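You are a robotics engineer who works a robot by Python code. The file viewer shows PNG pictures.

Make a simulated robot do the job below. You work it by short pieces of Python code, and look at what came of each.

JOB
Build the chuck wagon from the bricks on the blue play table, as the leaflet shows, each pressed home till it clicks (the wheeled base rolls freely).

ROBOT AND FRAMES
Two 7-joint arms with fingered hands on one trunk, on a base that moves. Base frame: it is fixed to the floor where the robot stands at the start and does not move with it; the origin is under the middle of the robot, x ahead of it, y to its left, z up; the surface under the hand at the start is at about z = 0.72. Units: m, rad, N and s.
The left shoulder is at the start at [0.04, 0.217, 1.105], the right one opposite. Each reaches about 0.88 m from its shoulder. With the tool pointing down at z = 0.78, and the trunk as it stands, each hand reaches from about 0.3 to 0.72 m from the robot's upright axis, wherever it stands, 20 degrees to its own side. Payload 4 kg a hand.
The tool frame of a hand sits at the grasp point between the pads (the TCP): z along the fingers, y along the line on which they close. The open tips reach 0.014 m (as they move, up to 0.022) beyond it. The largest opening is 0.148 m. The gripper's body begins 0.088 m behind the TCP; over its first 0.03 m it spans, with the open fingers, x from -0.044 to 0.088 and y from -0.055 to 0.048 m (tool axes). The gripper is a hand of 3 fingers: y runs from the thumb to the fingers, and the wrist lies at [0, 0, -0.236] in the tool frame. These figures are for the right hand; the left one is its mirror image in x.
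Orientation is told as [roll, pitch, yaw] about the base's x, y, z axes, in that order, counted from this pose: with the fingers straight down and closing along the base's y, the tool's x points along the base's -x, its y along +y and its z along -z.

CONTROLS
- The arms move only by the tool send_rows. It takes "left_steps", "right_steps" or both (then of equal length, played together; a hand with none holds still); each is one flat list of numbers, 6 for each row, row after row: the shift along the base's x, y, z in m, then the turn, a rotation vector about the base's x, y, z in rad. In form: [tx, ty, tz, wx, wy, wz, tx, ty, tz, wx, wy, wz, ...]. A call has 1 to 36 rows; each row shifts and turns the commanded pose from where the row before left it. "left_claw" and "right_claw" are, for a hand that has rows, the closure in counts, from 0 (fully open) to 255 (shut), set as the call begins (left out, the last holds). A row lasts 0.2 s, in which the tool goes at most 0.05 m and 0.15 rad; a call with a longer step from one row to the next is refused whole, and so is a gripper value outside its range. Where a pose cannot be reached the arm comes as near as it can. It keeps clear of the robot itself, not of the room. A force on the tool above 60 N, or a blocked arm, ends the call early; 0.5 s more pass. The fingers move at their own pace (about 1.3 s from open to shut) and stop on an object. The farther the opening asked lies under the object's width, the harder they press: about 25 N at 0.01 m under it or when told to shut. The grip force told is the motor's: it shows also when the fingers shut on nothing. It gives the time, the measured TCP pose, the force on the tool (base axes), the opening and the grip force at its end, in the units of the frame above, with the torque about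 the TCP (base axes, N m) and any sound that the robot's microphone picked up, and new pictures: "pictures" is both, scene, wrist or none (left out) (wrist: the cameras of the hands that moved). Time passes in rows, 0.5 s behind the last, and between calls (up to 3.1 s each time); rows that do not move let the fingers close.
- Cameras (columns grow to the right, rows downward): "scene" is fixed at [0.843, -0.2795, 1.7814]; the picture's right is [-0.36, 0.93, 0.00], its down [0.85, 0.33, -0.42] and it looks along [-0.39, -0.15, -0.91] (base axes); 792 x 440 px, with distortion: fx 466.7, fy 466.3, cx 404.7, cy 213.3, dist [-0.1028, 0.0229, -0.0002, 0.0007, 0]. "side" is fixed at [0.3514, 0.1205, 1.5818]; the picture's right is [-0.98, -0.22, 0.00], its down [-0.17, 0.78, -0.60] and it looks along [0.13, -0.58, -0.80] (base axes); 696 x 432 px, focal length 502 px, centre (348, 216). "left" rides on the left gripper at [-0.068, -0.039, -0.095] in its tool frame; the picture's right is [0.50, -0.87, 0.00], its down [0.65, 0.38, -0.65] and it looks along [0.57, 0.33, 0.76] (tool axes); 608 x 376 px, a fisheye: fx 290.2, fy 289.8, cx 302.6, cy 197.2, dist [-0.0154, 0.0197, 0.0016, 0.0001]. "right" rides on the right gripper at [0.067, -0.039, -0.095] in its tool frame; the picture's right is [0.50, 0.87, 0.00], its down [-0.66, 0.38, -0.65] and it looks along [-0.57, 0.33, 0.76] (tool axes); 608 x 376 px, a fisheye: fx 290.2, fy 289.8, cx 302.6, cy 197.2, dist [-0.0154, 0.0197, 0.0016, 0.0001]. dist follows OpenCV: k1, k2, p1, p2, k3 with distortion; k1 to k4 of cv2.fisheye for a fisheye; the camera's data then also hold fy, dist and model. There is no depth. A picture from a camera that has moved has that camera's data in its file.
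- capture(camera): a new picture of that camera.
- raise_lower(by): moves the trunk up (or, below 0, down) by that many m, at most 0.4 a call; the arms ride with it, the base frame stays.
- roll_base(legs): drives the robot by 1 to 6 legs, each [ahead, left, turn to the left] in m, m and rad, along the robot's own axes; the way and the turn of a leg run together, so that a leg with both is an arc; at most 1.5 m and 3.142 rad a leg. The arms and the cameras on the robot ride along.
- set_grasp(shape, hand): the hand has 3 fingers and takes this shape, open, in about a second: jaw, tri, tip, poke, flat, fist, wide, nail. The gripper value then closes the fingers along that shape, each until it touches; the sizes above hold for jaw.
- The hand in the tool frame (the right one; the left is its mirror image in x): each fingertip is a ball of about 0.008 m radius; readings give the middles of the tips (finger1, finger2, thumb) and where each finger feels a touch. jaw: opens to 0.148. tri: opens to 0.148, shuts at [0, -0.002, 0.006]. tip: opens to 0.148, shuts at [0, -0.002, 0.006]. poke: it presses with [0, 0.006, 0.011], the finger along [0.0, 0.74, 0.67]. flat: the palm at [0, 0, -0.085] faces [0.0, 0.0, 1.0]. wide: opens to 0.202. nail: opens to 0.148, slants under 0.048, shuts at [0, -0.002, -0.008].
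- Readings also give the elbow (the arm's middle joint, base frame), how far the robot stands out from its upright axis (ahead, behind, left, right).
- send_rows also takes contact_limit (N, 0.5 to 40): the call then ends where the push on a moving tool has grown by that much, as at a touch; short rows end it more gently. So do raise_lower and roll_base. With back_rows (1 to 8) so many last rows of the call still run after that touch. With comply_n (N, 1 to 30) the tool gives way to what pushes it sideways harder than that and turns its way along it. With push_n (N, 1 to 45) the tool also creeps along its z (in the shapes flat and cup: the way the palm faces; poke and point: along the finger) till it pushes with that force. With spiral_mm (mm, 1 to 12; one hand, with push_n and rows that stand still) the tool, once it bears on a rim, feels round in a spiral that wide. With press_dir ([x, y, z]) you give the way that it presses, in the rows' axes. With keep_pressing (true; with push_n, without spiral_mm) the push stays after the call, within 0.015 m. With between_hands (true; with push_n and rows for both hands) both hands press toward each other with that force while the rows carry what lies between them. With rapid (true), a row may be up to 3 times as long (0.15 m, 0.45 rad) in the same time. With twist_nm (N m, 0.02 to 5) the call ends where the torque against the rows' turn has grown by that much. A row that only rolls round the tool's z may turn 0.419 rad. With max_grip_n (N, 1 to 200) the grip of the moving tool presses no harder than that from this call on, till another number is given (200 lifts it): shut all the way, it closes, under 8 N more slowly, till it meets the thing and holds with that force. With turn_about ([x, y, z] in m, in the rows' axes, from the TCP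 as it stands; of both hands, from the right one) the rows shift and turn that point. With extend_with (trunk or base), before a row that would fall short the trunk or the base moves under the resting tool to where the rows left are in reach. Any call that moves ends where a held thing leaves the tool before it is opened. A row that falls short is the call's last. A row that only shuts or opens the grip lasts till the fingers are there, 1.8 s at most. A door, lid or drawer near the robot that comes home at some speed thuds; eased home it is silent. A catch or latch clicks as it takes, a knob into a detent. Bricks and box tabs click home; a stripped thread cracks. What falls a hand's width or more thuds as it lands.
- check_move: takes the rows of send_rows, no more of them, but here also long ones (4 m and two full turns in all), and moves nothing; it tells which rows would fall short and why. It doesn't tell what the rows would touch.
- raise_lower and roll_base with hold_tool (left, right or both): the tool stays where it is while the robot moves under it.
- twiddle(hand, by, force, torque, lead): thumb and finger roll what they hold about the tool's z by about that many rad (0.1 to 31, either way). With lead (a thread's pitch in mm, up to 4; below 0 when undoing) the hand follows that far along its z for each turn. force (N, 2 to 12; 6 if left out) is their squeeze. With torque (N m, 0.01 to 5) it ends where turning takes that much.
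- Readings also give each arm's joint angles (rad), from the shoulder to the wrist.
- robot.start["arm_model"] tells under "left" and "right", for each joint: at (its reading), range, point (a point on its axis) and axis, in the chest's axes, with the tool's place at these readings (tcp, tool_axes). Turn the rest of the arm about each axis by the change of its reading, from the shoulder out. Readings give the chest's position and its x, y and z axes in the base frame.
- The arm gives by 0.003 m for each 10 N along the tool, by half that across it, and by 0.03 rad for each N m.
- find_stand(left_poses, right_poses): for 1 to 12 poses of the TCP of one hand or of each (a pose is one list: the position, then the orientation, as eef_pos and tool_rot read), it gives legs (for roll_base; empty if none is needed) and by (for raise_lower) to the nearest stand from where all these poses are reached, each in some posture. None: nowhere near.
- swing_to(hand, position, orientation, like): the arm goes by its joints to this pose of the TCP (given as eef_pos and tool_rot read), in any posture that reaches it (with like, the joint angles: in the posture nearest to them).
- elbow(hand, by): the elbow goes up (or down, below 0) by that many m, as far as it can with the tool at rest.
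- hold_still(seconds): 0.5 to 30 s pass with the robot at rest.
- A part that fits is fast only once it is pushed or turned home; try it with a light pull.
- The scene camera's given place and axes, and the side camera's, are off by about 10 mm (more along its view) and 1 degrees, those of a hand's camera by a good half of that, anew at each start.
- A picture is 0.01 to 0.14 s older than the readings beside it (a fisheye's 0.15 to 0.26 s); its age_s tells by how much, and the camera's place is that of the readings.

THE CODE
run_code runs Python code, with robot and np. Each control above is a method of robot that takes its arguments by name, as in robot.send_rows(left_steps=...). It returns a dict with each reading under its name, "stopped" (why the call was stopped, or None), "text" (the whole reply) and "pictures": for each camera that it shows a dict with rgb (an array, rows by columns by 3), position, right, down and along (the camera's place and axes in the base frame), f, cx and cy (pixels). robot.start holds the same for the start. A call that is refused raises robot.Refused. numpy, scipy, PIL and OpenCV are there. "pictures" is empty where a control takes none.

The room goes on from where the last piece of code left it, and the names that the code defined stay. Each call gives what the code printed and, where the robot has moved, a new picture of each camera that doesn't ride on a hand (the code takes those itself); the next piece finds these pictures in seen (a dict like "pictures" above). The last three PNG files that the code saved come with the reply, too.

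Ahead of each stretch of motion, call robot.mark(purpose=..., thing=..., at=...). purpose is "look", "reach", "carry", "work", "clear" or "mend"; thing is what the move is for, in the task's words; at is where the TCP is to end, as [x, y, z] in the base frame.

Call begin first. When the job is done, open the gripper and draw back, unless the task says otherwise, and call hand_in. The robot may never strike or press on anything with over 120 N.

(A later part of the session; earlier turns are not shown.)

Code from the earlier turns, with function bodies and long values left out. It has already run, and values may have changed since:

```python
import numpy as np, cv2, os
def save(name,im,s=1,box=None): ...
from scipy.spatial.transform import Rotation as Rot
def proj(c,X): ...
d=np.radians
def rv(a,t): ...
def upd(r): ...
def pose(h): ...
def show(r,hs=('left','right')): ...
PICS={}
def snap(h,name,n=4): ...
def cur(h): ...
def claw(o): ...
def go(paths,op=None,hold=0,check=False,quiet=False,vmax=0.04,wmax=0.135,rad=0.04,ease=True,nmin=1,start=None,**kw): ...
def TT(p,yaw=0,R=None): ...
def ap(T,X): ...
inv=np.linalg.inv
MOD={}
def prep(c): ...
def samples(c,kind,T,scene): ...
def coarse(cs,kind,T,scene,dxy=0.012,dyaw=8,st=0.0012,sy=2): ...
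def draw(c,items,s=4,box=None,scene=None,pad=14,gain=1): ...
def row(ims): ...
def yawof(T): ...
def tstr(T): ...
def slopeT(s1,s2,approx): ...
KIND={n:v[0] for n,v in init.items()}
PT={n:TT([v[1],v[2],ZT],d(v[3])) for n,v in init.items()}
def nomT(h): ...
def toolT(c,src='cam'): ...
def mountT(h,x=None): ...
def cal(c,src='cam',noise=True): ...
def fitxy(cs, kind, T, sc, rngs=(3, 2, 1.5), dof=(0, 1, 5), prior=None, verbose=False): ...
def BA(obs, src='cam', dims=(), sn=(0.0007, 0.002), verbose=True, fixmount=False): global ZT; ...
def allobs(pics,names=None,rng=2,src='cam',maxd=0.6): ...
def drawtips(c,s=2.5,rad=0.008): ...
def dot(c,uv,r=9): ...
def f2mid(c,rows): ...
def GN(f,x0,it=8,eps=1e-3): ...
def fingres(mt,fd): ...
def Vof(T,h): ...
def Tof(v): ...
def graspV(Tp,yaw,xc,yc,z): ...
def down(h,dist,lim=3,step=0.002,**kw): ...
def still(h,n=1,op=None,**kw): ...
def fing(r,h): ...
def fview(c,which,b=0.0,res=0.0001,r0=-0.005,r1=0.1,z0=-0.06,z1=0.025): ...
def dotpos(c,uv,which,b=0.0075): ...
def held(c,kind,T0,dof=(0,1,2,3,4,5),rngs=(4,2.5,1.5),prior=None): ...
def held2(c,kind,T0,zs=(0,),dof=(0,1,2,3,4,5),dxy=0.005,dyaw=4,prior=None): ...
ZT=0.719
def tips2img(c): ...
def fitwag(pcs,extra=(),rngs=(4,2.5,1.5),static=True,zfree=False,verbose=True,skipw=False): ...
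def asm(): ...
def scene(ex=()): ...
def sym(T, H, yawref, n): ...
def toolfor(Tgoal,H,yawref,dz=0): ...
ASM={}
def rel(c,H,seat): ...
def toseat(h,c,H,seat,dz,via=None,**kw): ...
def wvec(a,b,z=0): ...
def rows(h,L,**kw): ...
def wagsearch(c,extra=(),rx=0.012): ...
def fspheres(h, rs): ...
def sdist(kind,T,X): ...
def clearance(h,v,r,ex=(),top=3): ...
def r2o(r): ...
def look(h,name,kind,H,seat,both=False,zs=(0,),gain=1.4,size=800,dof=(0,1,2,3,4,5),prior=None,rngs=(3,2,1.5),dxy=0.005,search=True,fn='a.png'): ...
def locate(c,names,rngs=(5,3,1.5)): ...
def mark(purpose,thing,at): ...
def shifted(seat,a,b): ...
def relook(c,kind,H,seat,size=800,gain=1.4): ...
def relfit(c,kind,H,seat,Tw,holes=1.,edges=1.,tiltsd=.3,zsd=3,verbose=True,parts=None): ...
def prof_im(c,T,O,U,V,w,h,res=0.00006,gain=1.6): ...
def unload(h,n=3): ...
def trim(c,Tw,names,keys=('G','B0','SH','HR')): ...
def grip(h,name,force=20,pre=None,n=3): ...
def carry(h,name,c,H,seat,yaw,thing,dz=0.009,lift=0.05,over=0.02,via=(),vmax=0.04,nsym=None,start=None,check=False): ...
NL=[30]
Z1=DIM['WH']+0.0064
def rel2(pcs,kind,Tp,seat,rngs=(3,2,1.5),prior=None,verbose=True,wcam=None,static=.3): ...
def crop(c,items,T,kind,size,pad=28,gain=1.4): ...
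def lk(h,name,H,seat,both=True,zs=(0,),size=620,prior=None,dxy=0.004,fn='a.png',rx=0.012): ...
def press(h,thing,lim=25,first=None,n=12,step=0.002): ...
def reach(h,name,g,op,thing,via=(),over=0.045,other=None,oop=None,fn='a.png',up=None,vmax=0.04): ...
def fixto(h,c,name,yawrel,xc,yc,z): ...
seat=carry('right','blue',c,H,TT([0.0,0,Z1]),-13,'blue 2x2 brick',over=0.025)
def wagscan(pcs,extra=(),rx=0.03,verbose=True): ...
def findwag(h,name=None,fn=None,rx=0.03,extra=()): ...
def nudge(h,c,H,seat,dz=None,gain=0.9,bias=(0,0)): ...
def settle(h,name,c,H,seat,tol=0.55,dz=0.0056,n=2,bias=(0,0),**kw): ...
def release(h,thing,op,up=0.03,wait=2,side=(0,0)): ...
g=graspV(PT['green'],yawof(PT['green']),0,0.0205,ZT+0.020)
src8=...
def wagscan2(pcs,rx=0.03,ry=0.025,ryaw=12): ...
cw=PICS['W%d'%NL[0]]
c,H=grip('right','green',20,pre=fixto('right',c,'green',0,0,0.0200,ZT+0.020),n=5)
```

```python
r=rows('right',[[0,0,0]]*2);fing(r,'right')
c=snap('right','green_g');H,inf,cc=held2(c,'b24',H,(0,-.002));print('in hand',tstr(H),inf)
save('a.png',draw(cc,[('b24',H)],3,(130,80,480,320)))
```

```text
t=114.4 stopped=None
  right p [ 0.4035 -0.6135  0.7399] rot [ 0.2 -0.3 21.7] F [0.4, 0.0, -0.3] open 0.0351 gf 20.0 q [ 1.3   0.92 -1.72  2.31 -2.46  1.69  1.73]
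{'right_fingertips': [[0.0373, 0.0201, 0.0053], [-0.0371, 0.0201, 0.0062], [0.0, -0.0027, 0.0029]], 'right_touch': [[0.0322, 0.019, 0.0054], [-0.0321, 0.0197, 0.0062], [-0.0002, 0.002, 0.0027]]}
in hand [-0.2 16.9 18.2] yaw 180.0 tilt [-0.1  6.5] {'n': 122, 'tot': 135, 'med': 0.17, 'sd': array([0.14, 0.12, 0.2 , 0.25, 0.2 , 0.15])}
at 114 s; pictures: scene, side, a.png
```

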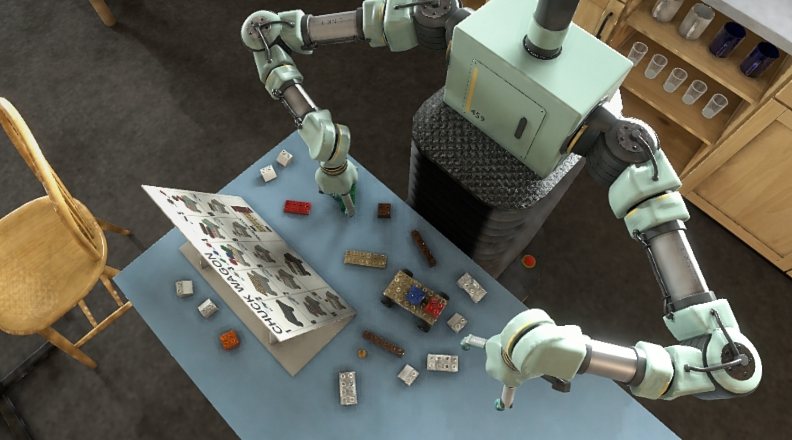

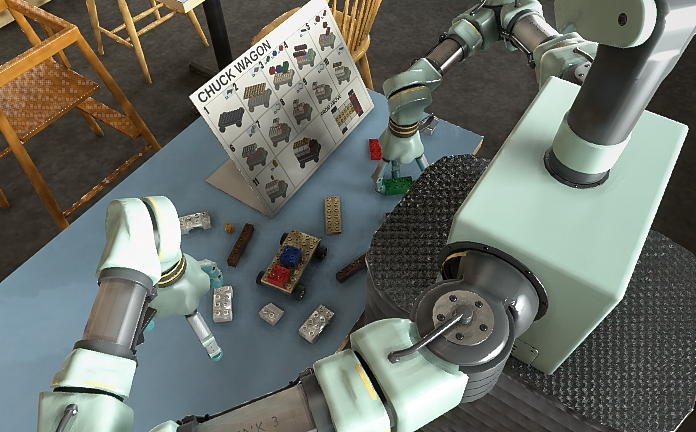

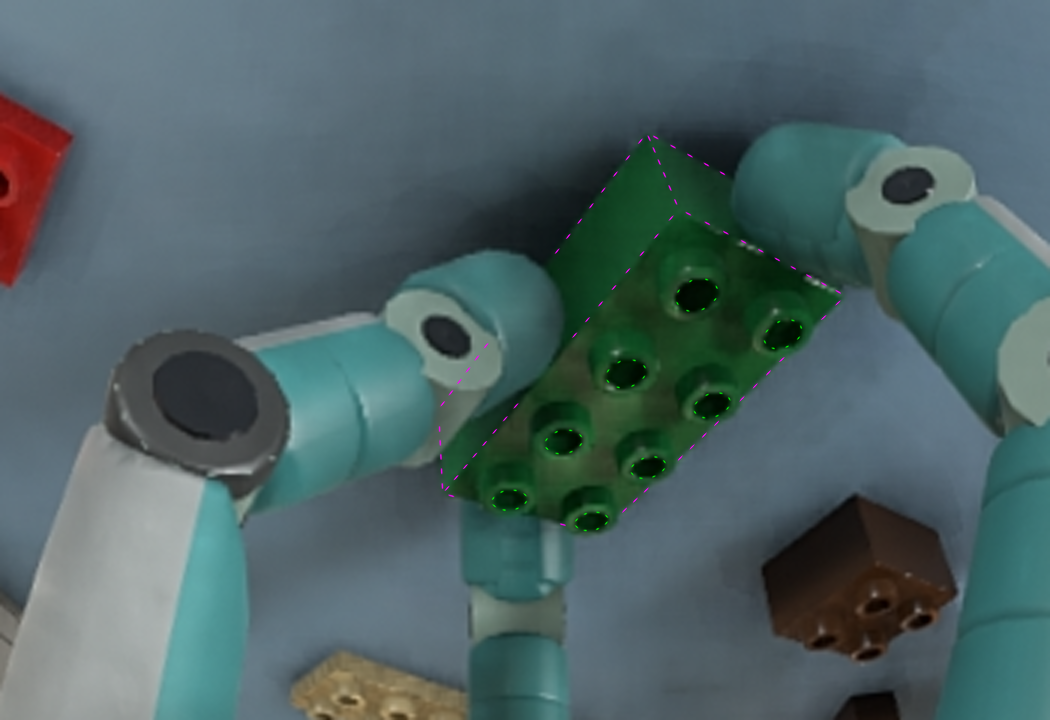

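```python
seat=carry('right','green',c,H,TT([-0.048,0,Z1],np.pi/2),-11,'green 2x4 brick',over=0.025,dz=0.010)
c,H=lk('right','green',H,seat,rx=0.005,dxy=0.006)
```

```text
t=117.0 stopped=None
  right p [ 0.5561 -0.4147  0.783 ] rot [  6.4   0.4 -11.3] F [-0.4, 0.3, 0.3] open 0.0349 gf 20.1 q [ 1.3   0.27 -1.49  1.88 -2.39  1.87  2.38]
   miss mm [ 1.5 -0.1 -0.2] deg [-0.26 -0.04  0.51]
{'right_fingertips': [[0.0373, 0.0201, 0.0053], [-0.036, 0.0196, 0.005], [0.0, -0.0027, 0.0029]], 'right_touch': [[0.0315, 0.0198, 0.0057], [-0.0323, 0.0197, 0.0056], [-0.0001, 0.0024, 0.0045]]}
 wagon [ 568.1 -348.6  719. ] yaw 79.1 tilt [0. 0.] moved [ 0.4 -0.3]
 OFF [-1.3   1.14 10.36] yaw -0.06 tilt [-1.1 -0.3] sd [0.16 0.15 0.19 0.31 0.24 0.2 ] fit [(123, 133, 0.21), (63, 73, 0.18)]
 in hand [-0.2 16.8 18.1] yaw 179.8 tilt [-0.1  5.4]
at 117 s; pictures: scene, side, a.png
```

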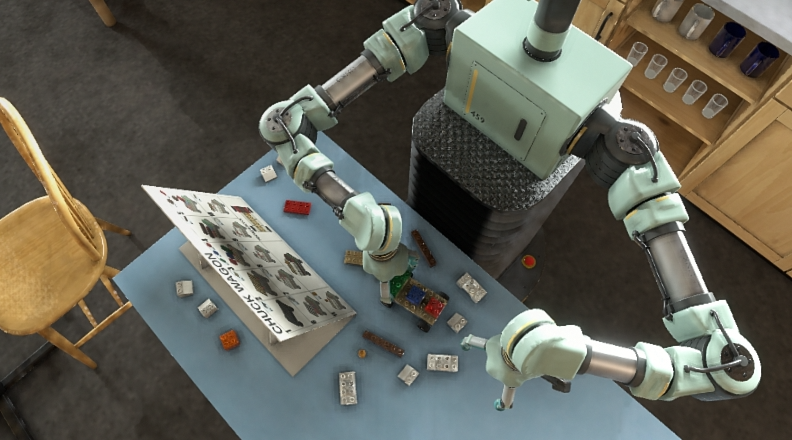

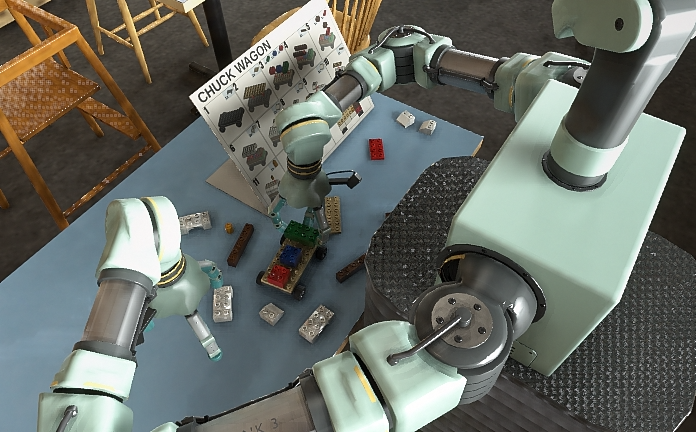

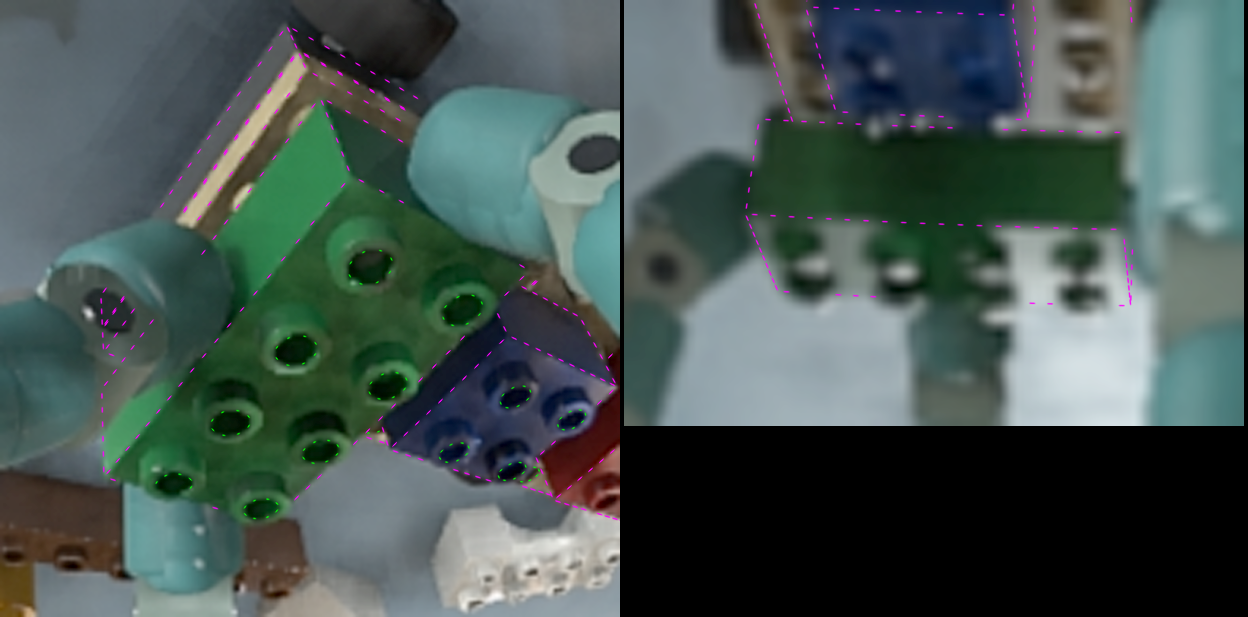

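```python
c,H,ok=settle('right','green',c,H,seat,dz=0.006)
if ok:
    r=press('right','green 2x4 brick',40,wvec(-c['off'][0]*.6,-c['off'][1]*.6,-.5),n=16)
    c,H=lk('right','green',H,seat,zs=(0,-.002),rx=0.008)
```

```text
t=118.0 stopped=None
  right p [ 0.5559 -0.4158  0.7808] rot [  5.2  -0.3 -11.3] F [0.0, 0.6, 0.0] open 0.035 gf 20.3 q [ 1.31  0.26 -1.51  1.87 -2.41  1.88  2.38]
 wagon [ 568.1 -348.6  719. ] yaw 79.0 tilt [0. 0.] moved [ 0. -0.]
 OFF [-0.43 -0.24  5.25] yaw 0.07 tilt [0.1 0.2] sd [0.17 0.16 0.19 0.29 0.23 0.19] fit [(127, 135, 0.22), (56, 61, 0.11)]
 in hand [-0.2 16.9 18.1] yaw 179.7 tilt [-0.2  5.4]
t=121.8 stopped=None heard=click
  right p [ 0.5568 -0.4133  0.7495] rot [  5.7  -0.3 -11.2] F [-1.0, 0.6, 5.8] open 0.0259 gf 20.2 q [ 1.25  0.26 -1.53  1.84 -2.45  1.83  2.38]
  >> ['heard: click']
{'right_fingertips': [[0.037, 0.0169, 0.0041], [-0.0362, 0.0157, 0.0036], [0.0006, 0.002, 0.0008]], 'right_touch': [[0.0314, 0.0165, 0.0046], [-0.0314, 0.0163, 0.0036], [-0.0001, 0.0062, -0.0027]]}
 wagon [ 571.3 -344.1  719. ] yaw 75.1 tilt [0. 0.] moved [ 5.1 -2.3]
 OFF [ -4.19  -2.12 -25.17] yaw 4.14 tilt [4.7 0.3] sd [1.77 1.19 1.59 1.7  1.67 1.36] fit [(19, 59, 0.07)]
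 in hand [-1.3 17.4 19.4] yaw 179.6 tilt [-0.4 10.3]
at 122 s; pictures: scene, side, a.png
```

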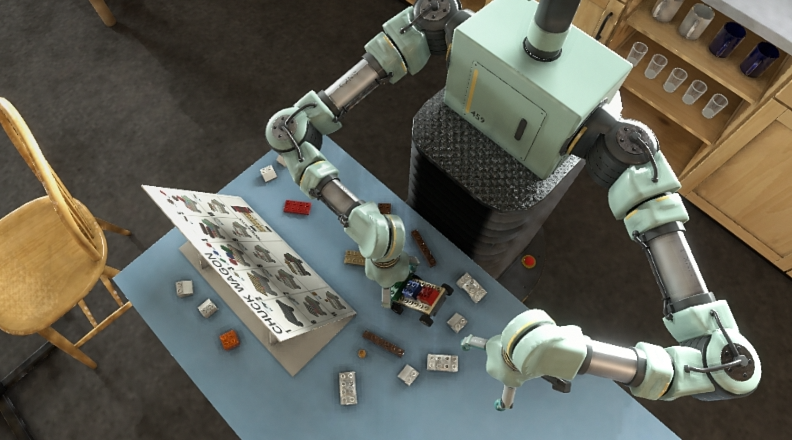

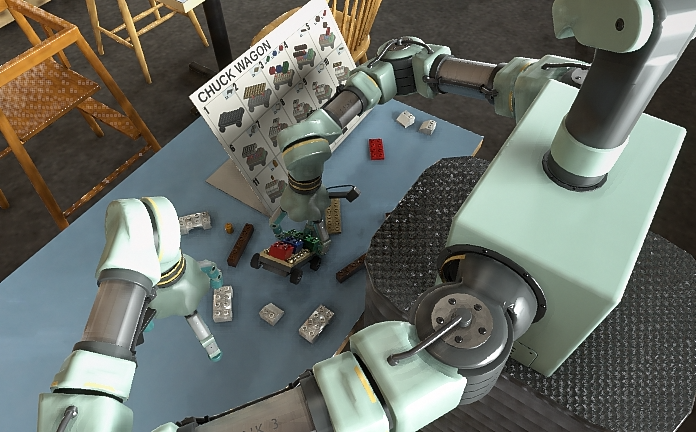

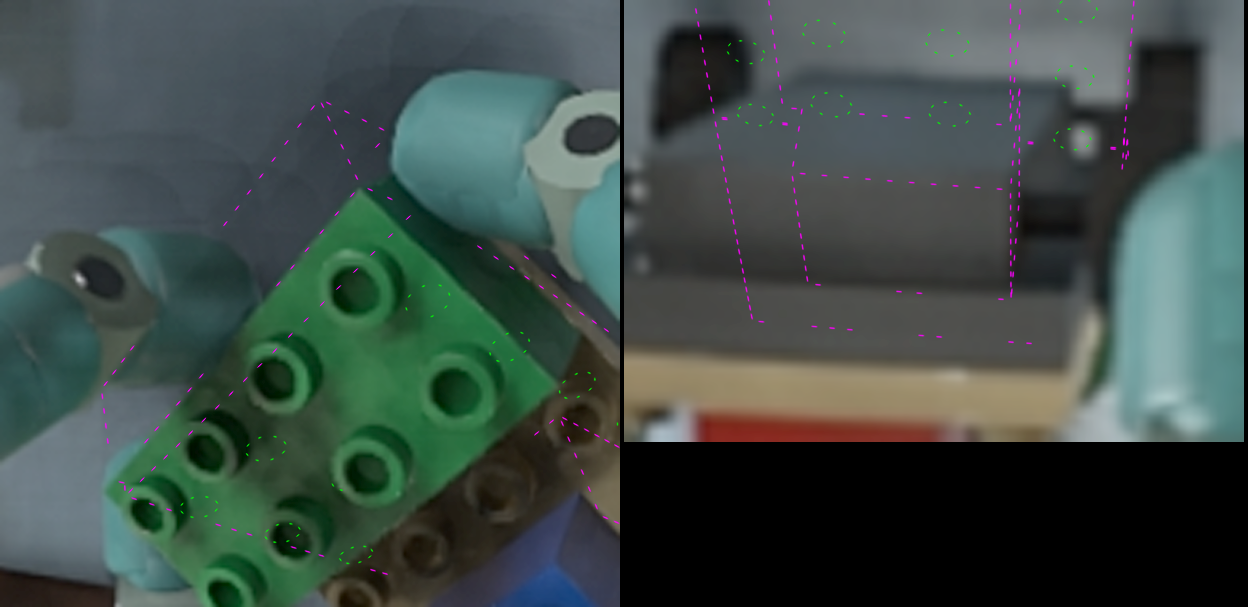

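```python
ASM['green']=seat.copy();Wflat=TT([0.5681,-0.3486,ZT],d(79.0))
c=snap('right','tip');cl=snap('left','tipL');c.pop('nz',None);cl['nz']=PICS['W%d'%(NL[0]-3)].get('nz',np.zeros(6)) if 'W%d'%(NL[0]-3) in PICS else cw['nz']
def tipT(th,dx):return Wflat@TT([-0.049+dx,0,0.014])@TT([0,0,0],R=rv([0,1,0],-th))@TT([0.049,0,-0.014])
cc=cal(c);best=[]
for th in range(20,65,5):
    T=tipT(d(th),0)@seat
    # put the brick's centre between the pinching tips
    mid=ap(cc['tool'],[0,0.0163,0.004]);ctr=ap(T,[0,0,0.013]);dx=(mid-ctr)@Wflat[:3,0]
    T=tipT(d(th),dx)@seat;T=coarse([cc],'b24',T,[],0.006,2,0.0008,2);T,inf=fitxy([cc],'b24',T,[],(6,4,2.5,1.5),(0,1,2,3,4,5))
    best.append((inf['n']/inf['tot']-.3*inf['med'],th,T,inf))
best.sort(key=lambda b:-b[0]);T=best[0][2];Tw=T@inv(seat);print(best[0][1],best[0][3],tstr(Tw),'angle',np.degrees(np.arccos(Tw[2,2])),'front axle',ap(Tw,[[-.049,.04,.014],[-.049,-.04,.014]]).round(4),'nose',ap(Tw,[-.064,0,.022]).round(4))
print(tstr(inv(cc['tool'])@T))
PT['wagon']=Tw
save('a.png',draw(cc,asm(),2,(0,0,608,376)));save('b.png',draw(cal(cl),asm(),2,(150,100,450,376)))
```

```text
45 {'n': 86, 'tot': 86, 'med': 0.17, 'sd': array([0.13, 0.05, 0.22, 0.43, 0.25, 0.11])} [ 574.  -326.3  757.3] yaw 79.0 tilt [ -7.4 -38.3] angle 42.948461396803005 front axle [[ 0.5261 -0.3633  0.7342]
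 [ 0.6046 -0.3785  0.7342]] nose [ 0.5622 -0.387   0.7298]
[-0.1 27.8 -0.5] yaw 179.8 tilt [ -0.5 -34.7]
at 122 s; pictures: a.png, b.png
```

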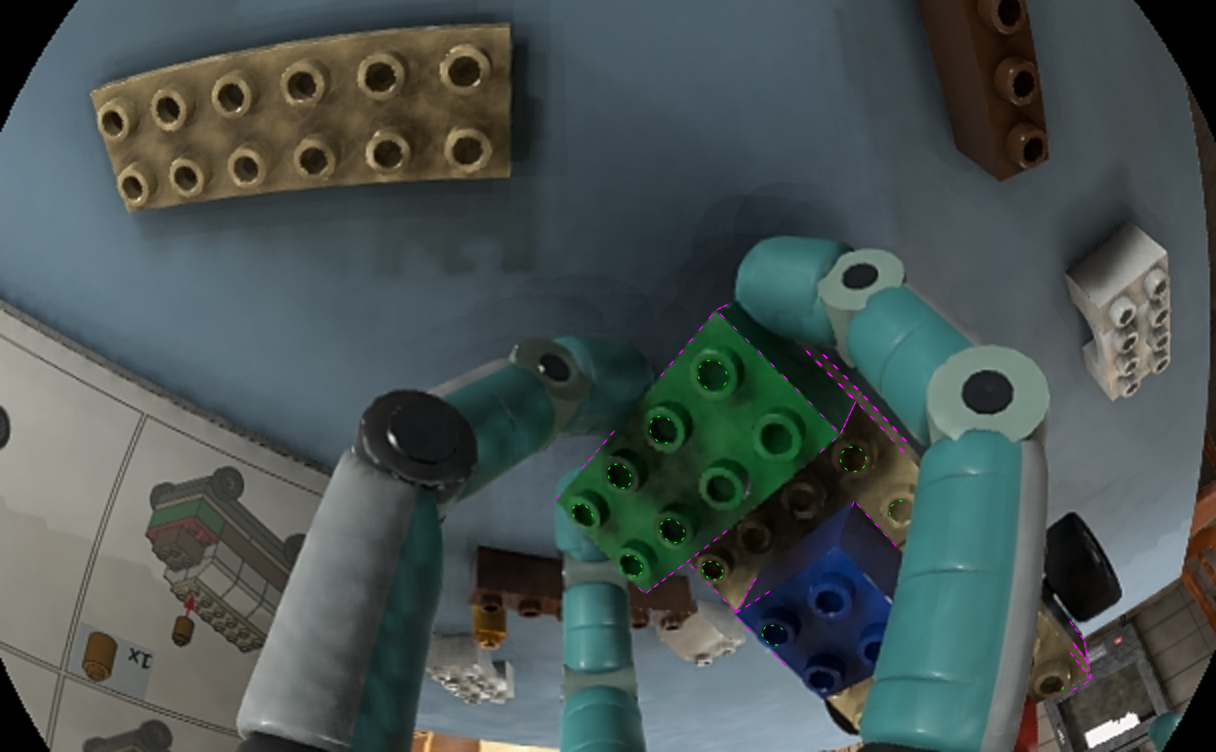

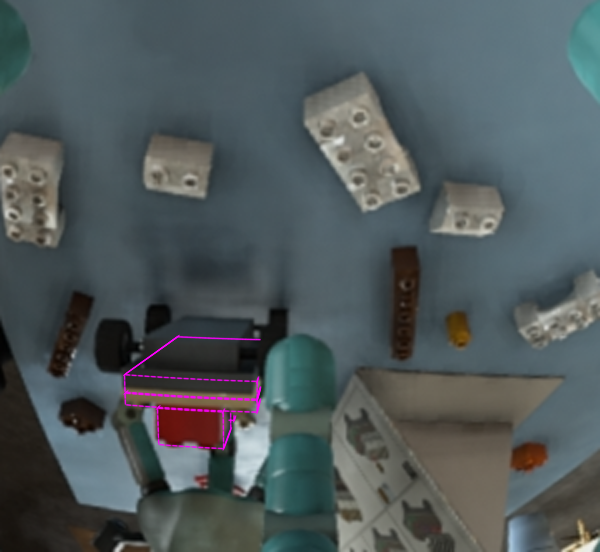

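```python
piv=ap(Tw,[-.049,0,.0152]);axw=Tw[:3,1].copy();axw[2]=0;axw/=np.linalg.norm(axw)
T0=cc['tool'];ths=np.radians(np.cumsum([0,2,4.5,5.5,5.5,5.5,5.5,5,4,2.5,1.5]));Ts=[TT([0,0,0.002*min(1,i)])@TT(piv)@TT([0,0,0],R=rv(axw,t))@TT(-piv)@T0 for i,t in enumerate(ths)]
rr=[np.r_[Ts[i+1][:3,3]-Ts[i][:3,3],Rot.from_matrix(Ts[i+1][:3,:3]@Ts[i][:3,:3].T).as_rotvec()] for i in range(len(Ts)-1)]
ll=[np.r_[0.02,0.06,0,0,0,0]*w for w in [.15,.3,.3,.25,0,0,0,0,0,0]]
fl=lambda L:[float(x) for r_ in L for x in r_]
print(np.degrees(ths[-1]),Ts[-1][:3,3]);ck=robot.check_move(right_steps=fl(rr),left_steps=fl(ll));print(ck['text'])
if 'every row' in ck['text']:
    mark('mend','wagon',Ts[-1][:3,3])
    r=upd(robot.send_rows(right_steps=fl(rr),left_steps=fl(ll)));show(r);fing(r,'right')
    c=snap('right','tip2');cc=cal(c);Hg=inv(T0)@T
    Hg,inf,_=held2(c,'b24',Hg);Tw=cc['tool']@Hg@inv(seat);print(inf,tstr(Tw));PT['wagon']=Tw
    cl=snap('left','tip2L');save('a.png',row([draw(cc,asm(),700),draw(cal(cl),asm(),600,pad=30)]))
```

```text
41.5 [ 0.56075409 -0.39367974  0.77585893]
every row is in reach
left fingertips at the last pose, as now bent (base frame): [[0.628, -0.047, 0.863], [0.669, -0.157, 0.863], [0.744, -0.067, 0.863]]
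right fingertips at the last pose, as now bent (base frame): [[0.526, -0.376, 0.759], [0.597, -0.391, 0.76], [0.56, -0.393, 0.772]]
t=125.3 stopped=None
  left p [ 0.679  -0.0872  0.8684] rot [  0.    0.2 110.2] F [-0.6, 0.2, 1.1] open 0.1189 gf 0.0 q [ 1.55  1.23 -1.51  2.06 -2.2   1.96  0.92]
  right p [ 0.5601 -0.3937  0.773 ] rot [-35.9  -0.6 -10.9] F [-0.6, -0.1, 4.3] open 0.0253 gf 20.2 q [ 1.53 -0.29 -1.97  1.41 -2.41  2.27  2.27]
{'right_fingertips': [[0.0365, 0.0168, 0.0031], [-0.0356, 0.0173, 0.0054], [0.0006, 0.002, 0.0008]], 'right_touch': [[0.0318, 0.017, 0.0042], [-0.032, 0.0166, 0.0053], [-0.0005, 0.0064, -0.0018]]}
{'n': 83, 'tot': 85, 'med': 0.23, 'sd': array([0.15, 0.06, 0.27, 0.54, 0.27, 0.14])} [ 574.9 -324.9  718.4] yaw 78.8 tilt [-0.2  0.1]
at 125 s; pictures: scene, side, a.png
```

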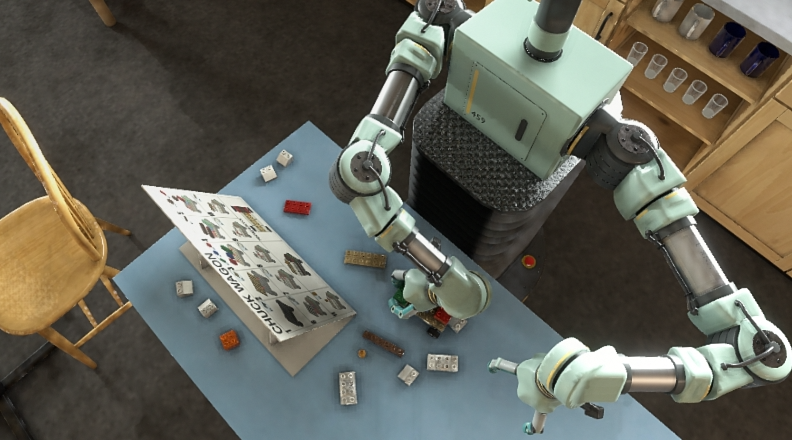

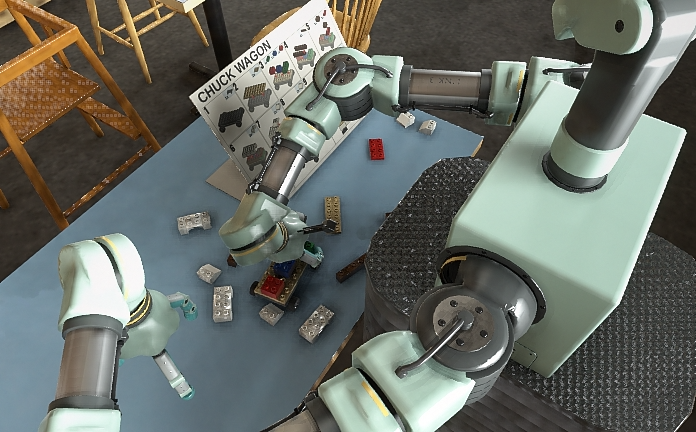

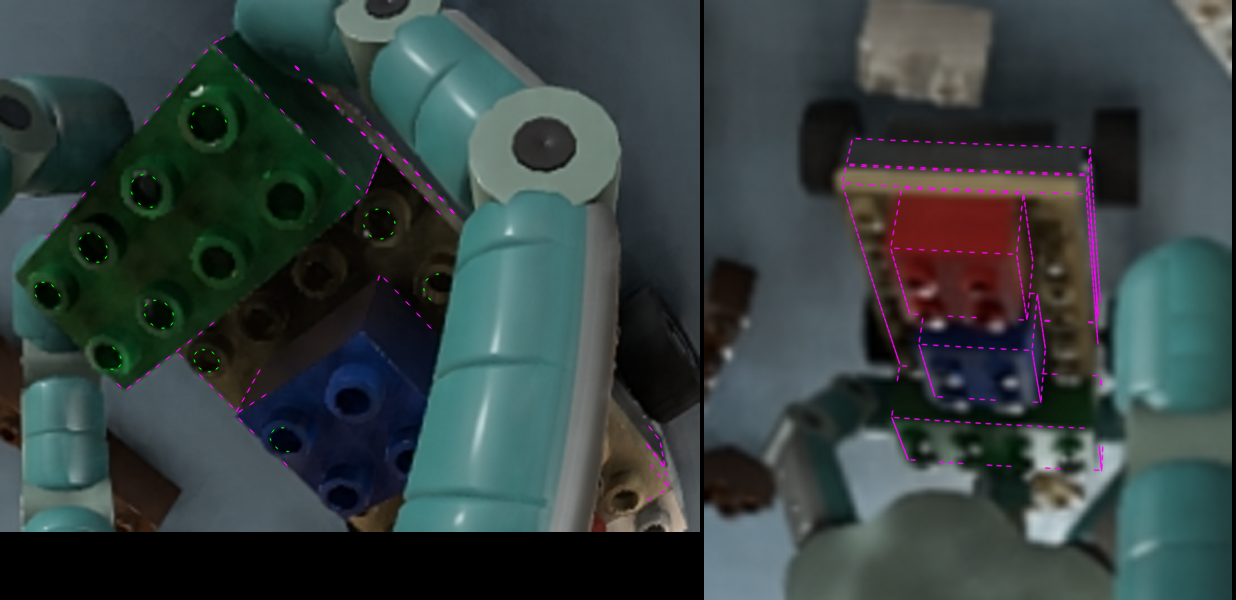

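```python
PT['wagon']=TT([Tw[0,3],Tw[1,3],ZT],yawof(Tw))
r=rows('right',[wvec(-8,0,1.2),wvec(-9,0,0.3),wvec(-4,0,0)])
mark('clear','green 2x4 brick',pose('right')[0]+[0,0,0.05])
zt=pose('right')[1][:,2]
r=rows('right',[[0,0,0]]*3,right_claw=claw(0.088));fing(r,'right')
PT['wagon']=PT['wagon']@TT([-0.021,0,0])
c=snap('right','rel_g');cl=snap('left','rel_gL');wagscan([cl]);fitwag([cl,c],(),(4,2.5,1.5));save('a.png',row([draw(cal(c),asm(),700),draw(cal(cl),asm(),600,pad=30)]))
for n in('n16','f16','sa','archn'):print(n,tstr(PT[n]))
```

```text
t=126.5 stopped=None
  right p [ 0.5565 -0.4126  0.7748] rot [-35.9  -0.5 -10.9] F [0.8, -0.3, 1.6] open 0.0254 gf 20.0 q [ 1.53 -0.24 -1.98  1.48 -2.42  2.26  2.3 ]
t=130.0 stopped=None
  right p [ 0.5564 -0.4131  0.7745] rot [-36.1  -0.5 -10.9] F [0.2, -0.3, -0.1] open 0.0888 gf 0.0 q [ 1.53 -0.24 -1.98  1.48 -2.42  2.26  2.3 ]
{'right_fingertips': [[0.0456, 0.0265, 0.0059], [-0.0457, 0.0268, 0.0065], [0.0005, -0.0525, 0.006]]}
 scan 11 mm score 3531 next 2941 at 0 median 2557
wagon [ 570.9 -332.5  719. ] yaw 78.3 tilt [0. 0.] moved [ 1.8   2.4  -0.41  0.03] sd [0.17 0.18 0.08] n 767/819 med 0.26 nz [-0.7  0.3  0.5  0.1  0.3 -0.1  1.5 -0.   0.3  0.6 -0.5 -0.2]
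n16 [ 443.9 -378.3  719. ] yaw 51.1 tilt [0. 0.]
f16 [ 684.6 -375.8  719. ] yaw 85.5 tilt [0. 0.]
sa [ 576.8 -247.1  719. ] yaw -113.3 tilt [0. 0.]
archn [ 490.6 -241.2  719. ] yaw 65.1 tilt [0. 0.]
at 130 s; pictures: scene, side, a.png
```

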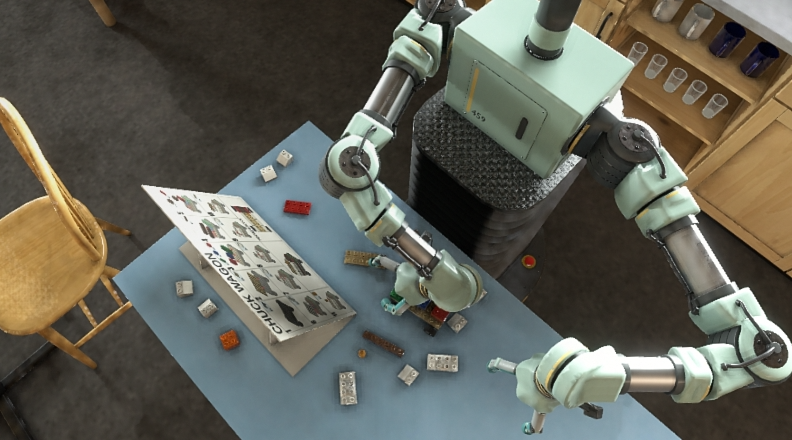

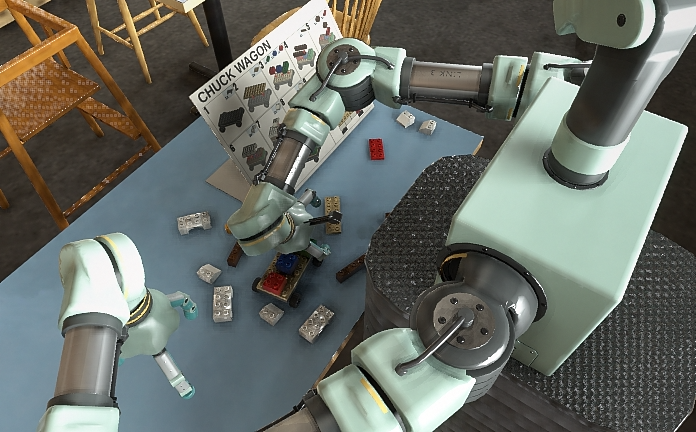

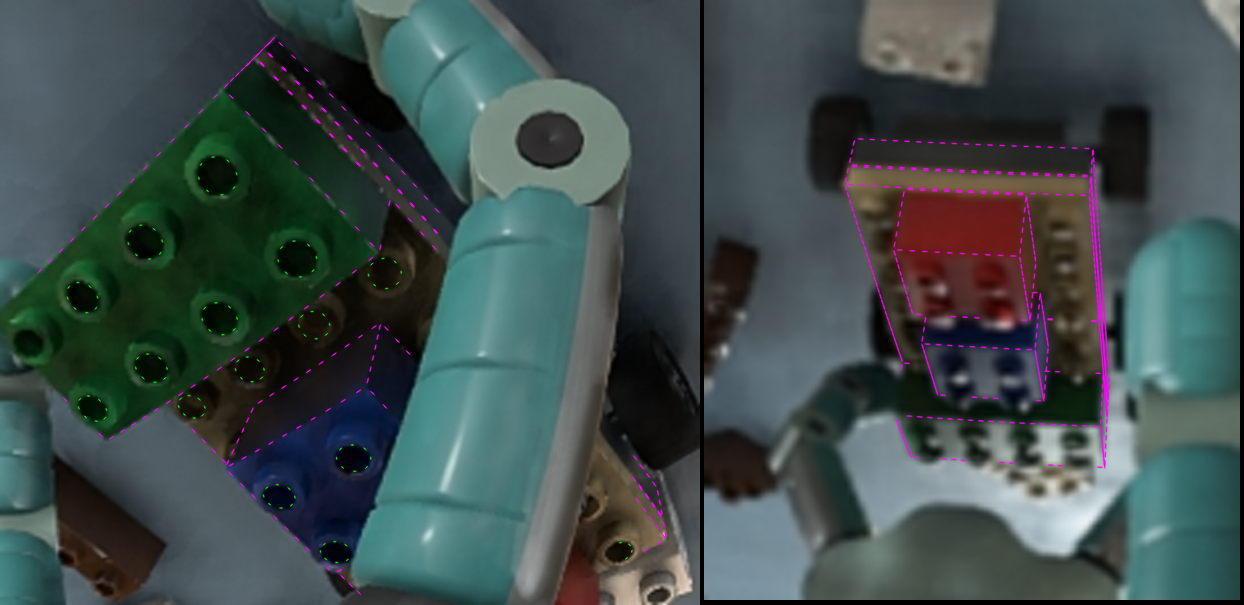

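```python
g=graspV(PT['n16'],yawof(PT['n16']),0.008,-0.0053,ZT+0.0232)
c0=cur('right');print(c0)
via=[c0+[0,0.003,0.03,0,0,0],np.r_[c0[:3]+[-0.04,0.01,0.06],d(10),c0[4:]*.45]]
go({'right':via+[g+[0,0,0.05,0,0,0],g]},check=True)
mark('clear','green 2x4 brick',via[0]);r=go({'right':via[:1]},vmax=0.02)
c=reach('right','n16',g,0.046,'near brown 1x6 brick',via=via[1:],over=0.05)
findwag('left',fn='b.png');
```

```text
[ 0.5564     -0.4131      0.7745     -0.19293266 -0.62013875  0.11134593]
12 rows: every row is in reach
right fingertips at the last pose, as now bent (base frame): [[0.396, -0.389, 0.736], [0.453, -0.318, 0.736], [0.484, -0.403, 0.736]]
t=131.0 stopped=None
  right p [ 0.5553 -0.4119  0.8047] rot [-36.1  -0.5 -10.8] F [0.3, 0.0, -0.4] open 0.0888 gf 0.0 q [ 1.6  -0.23 -1.95  1.51 -2.38  2.29  2.28]
   miss mm [-1.1 -1.8  0.2] deg [ 0.06 -0.01 -0.04]
clear [(23.4, 'wagon', 'th'), (31.8, 'green', 'th'), (36.8, 'plateR', 'th')] [(6.0, 'n16', 'f1')]
t=133.8 stopped=None
  right p [ 0.4438 -0.3687  0.7418] rot [-0.1  0.5 51.1] F [0.1, 0.7, -0.5] open 0.0441 gf 0.0 q [ 1.36  0.13 -1.83  2.17 -2.45  1.77  1.83]
   miss mm [-1.   0.1 -0.4] deg [ 0.03 -0.43  0.2 ]
nz [ 1.6  0.5 -2.5  0.8  1.4 -0. ]
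n16 moved [ 0.1 -0. ] 0.1 165 169 0.18 | in tool [ 5.3 -6.1 24.1] yaw 180.0 tilt [ 0.4 -0.3]
 scan -1 mm score 4101 next 3547 at -13 median 3160
wagon [ 570.6 -332.7  719. ] yaw 78.2 tilt [0. 0.] moved [ 0.76  0.8  -0.67  0.  ] sd [0.69 0.5  0.21] n 494/508 med 0.28 nz [-0.5  0.2  0.4  0.1  0.1  0.4]
at 134 s; pictures: scene, side, a.png, b.png
```

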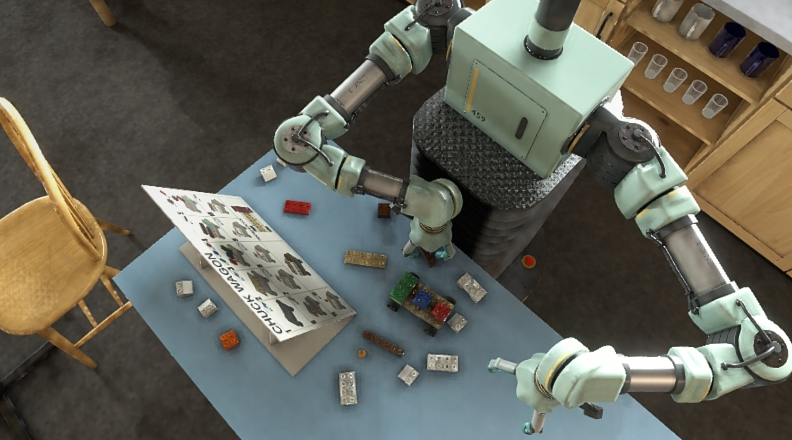

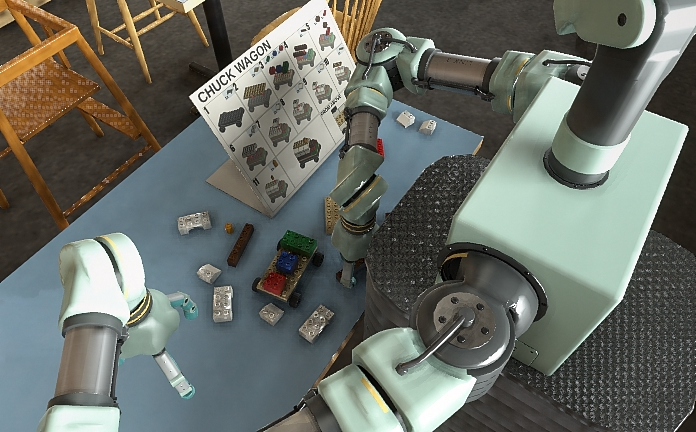

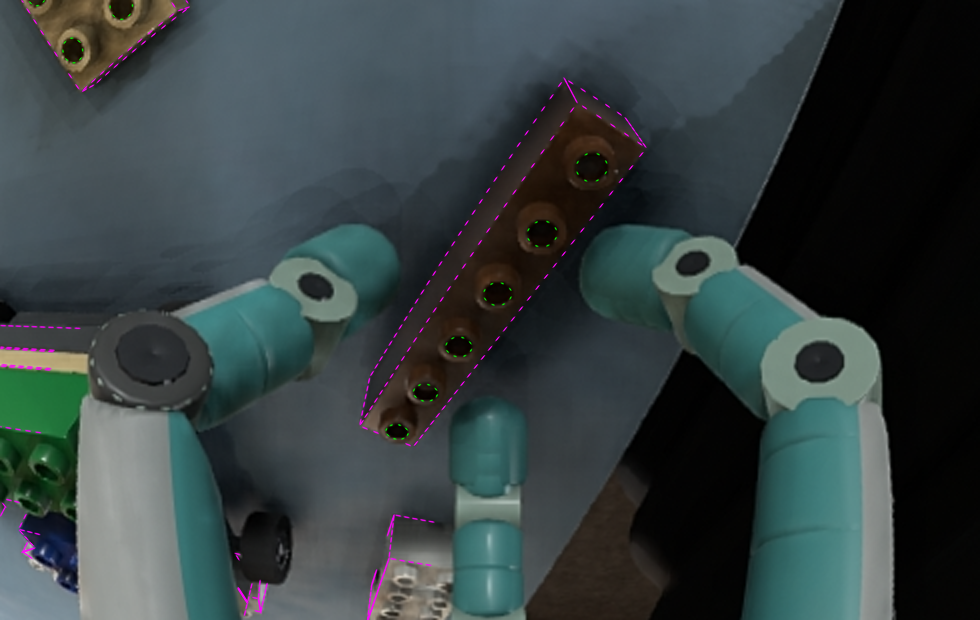

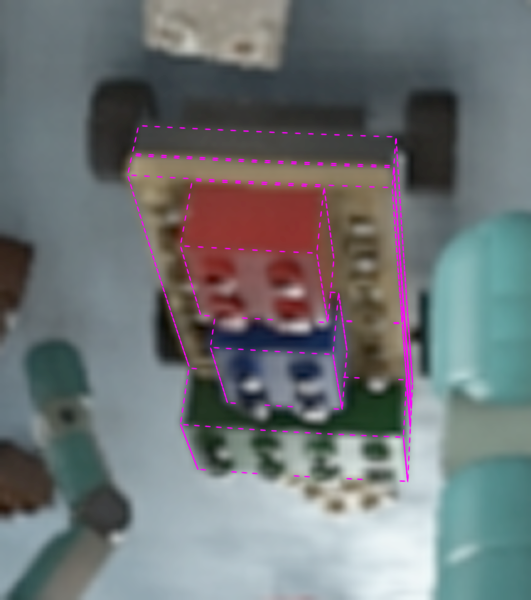

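```python
def grip(h,name,force=20,pre=None,n=4,lift=0.006,zs=(0,-.002,.002),dxy=0.006):
    if pre is not None and np.linalg.norm(pre[:3])>0.0018: r=rows(h,[pre]);pre=None
    r=rows(h,([pre] if pre is not None else [])+[[0,0,0]]*n,**{h+'_claw':255},max_grip_n=force)
    k=0
    while r[h+'_gripper_force']<min(4,force*.6) and k<3: r=rows(h,[[0,0,0]]*3);k+=1
    H0=inv(Tof(cur(h)))@PT[name]
    if lift: r=rows(h,[[0,0,lift]])
    fing(r,h)
    c=snap(h,name+'_g');H,inf,cc=held2(c,KIND[name],H0,zs,dxy=dxy);print('in hand',tstr(H),inf)
    save('a.png',draw(cc,[(KIND[name],H)],3,(130,40,480,320),gain=1.3));return c,H
c,H=grip('right','n16',20,pre=fixto('right',c,'n16',0,0.0078,-0.0053,ZT+0.0232))
```

```text
t=134.5 stopped=None
  right p [ 0.447  -0.3686  0.742 ] rot [-0.1  0.5 51.1] F [-0.3, 0.0, 0.3] open 0.0441 gf 0.1 q [ 1.36  0.12 -1.82  2.15 -2.44  1.76  1.83]
t=136.5 stopped=None
  right p [ 0.4473 -0.3685  0.7421] rot [-0.1  0.5 51.1] F [0.7, -0.9, 0.1] open 0.0181 gf 19.7 q [ 1.36  0.12 -1.82  2.15 -2.44  1.76  1.83]
t=137.2 stopped=None
  right p [ 0.4464 -0.3692  0.7481] rot [-0.1  0.5 51.1] F [-0.2, 0.9, 0.4] open 0.0173 gf 20.0 q [ 1.38  0.12 -1.81  2.16 -2.44  1.77  1.83]
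{'right_fingertips': [[0.0053, 0.008, 0.0027], [-0.0054, 0.0081, 0.003], [0.0008, -0.0162, 0.0047]], 'right_touch': [None, [-0.0029, 0.0063, 0.0036], [0.0004, -0.0121, 0.0045]]}
in hand [ 8.6 -3.2 20.4] yaw -179.7 tilt [-0.1 -2.6] {'n': 136, 'tot': 141, 'med': 0.15, 'sd': array([0.09, 0.11, 0.23, 0.35, 0.26, 0.13])}
at 137 s; pictures: scene, side, a.png
```

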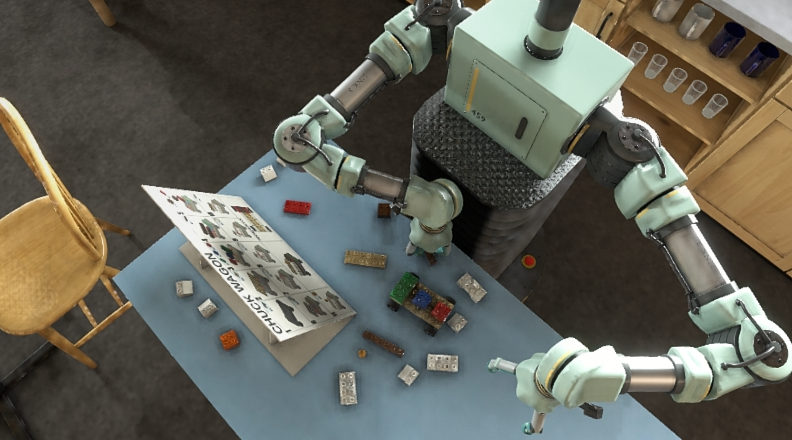

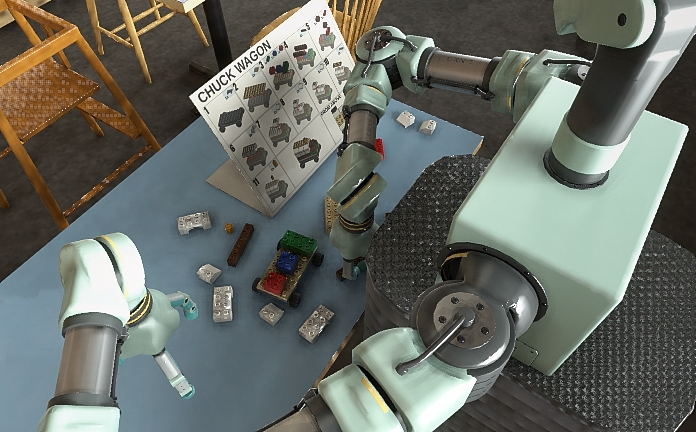

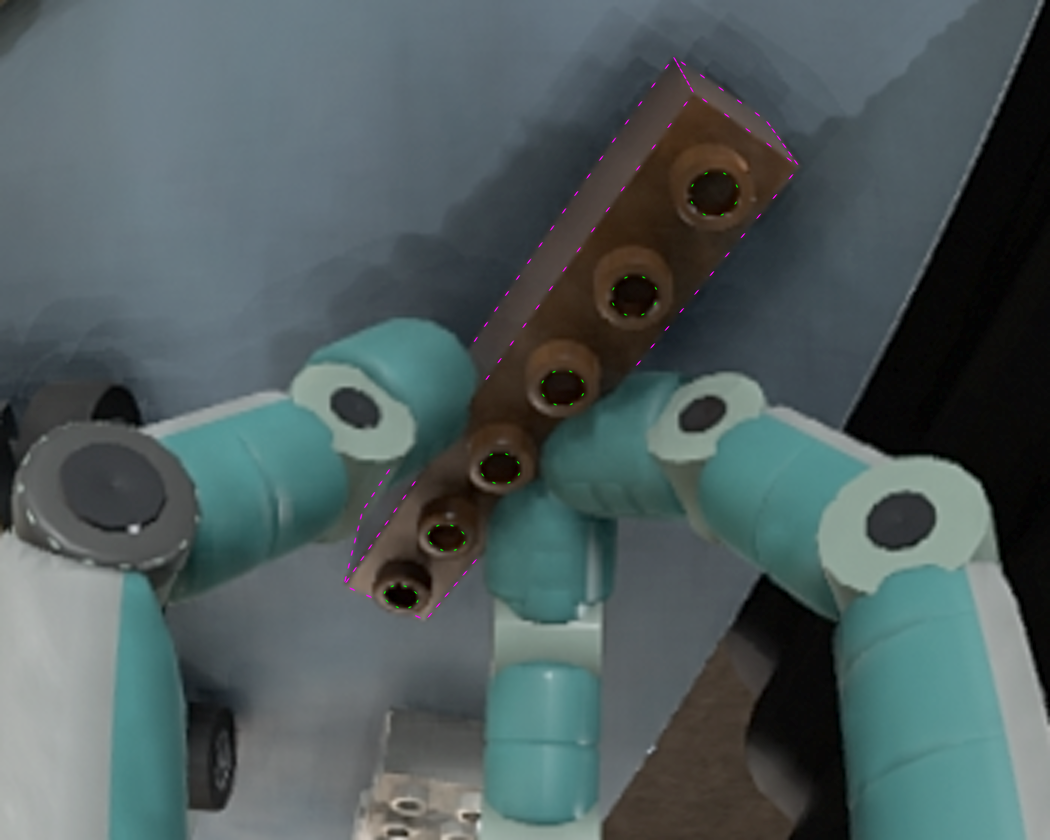

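```python
seat=TT([0.016,0.024,Z1])
s2=carry('right','n16',c,H,shifted(seat,1.2,1.5),78,'near brown 1x6 brick',over=0.012,dz=0.027,lift=0.06);seat=shifted(s2,-1.2,-1.5)
c,H=lk('right','n16',H,seat,rx=0.005,size=700)
```

```text
t=139.1 stopped=None
  right p [ 0.5471 -0.3005  0.8034] rot [-2.2 -0.2 78.6] F [-0.1, 0.3, -0.5] open 0.0173 gf 19.7 q [ 1.55 -0.09 -1.75  1.77 -2.18  1.68  1.19]
   miss mm [ 0.3  0.9 -0.9] deg [0.1  0.18 0.41]
{'right_fingertips': [[0.0053, 0.008, 0.0027], [-0.0054, 0.0081, 0.003], [0.0008, -0.0162, 0.0047]], 'right_touch': [None, None, [-0.0004, -0.0117, 0.0055]]}
 wagon [ 571.  -333.1  719. ] yaw 78.6 tilt [0. 0.] moved [-0.3 -0.6]
 OFF [ 1.29  3.61 28.79] yaw -0.62 tilt [-0.  -0.1] sd [0.11 0.1  0.2  0.38 0.22 0.12] fit [(136, 146, 0.17), (77, 99, 0.16)]
 in hand [ 8.7 -3.4 20.6] yaw -179.8 tilt [-0.1 -2.3]
at 139 s; pictures: scene, side, a.png
```

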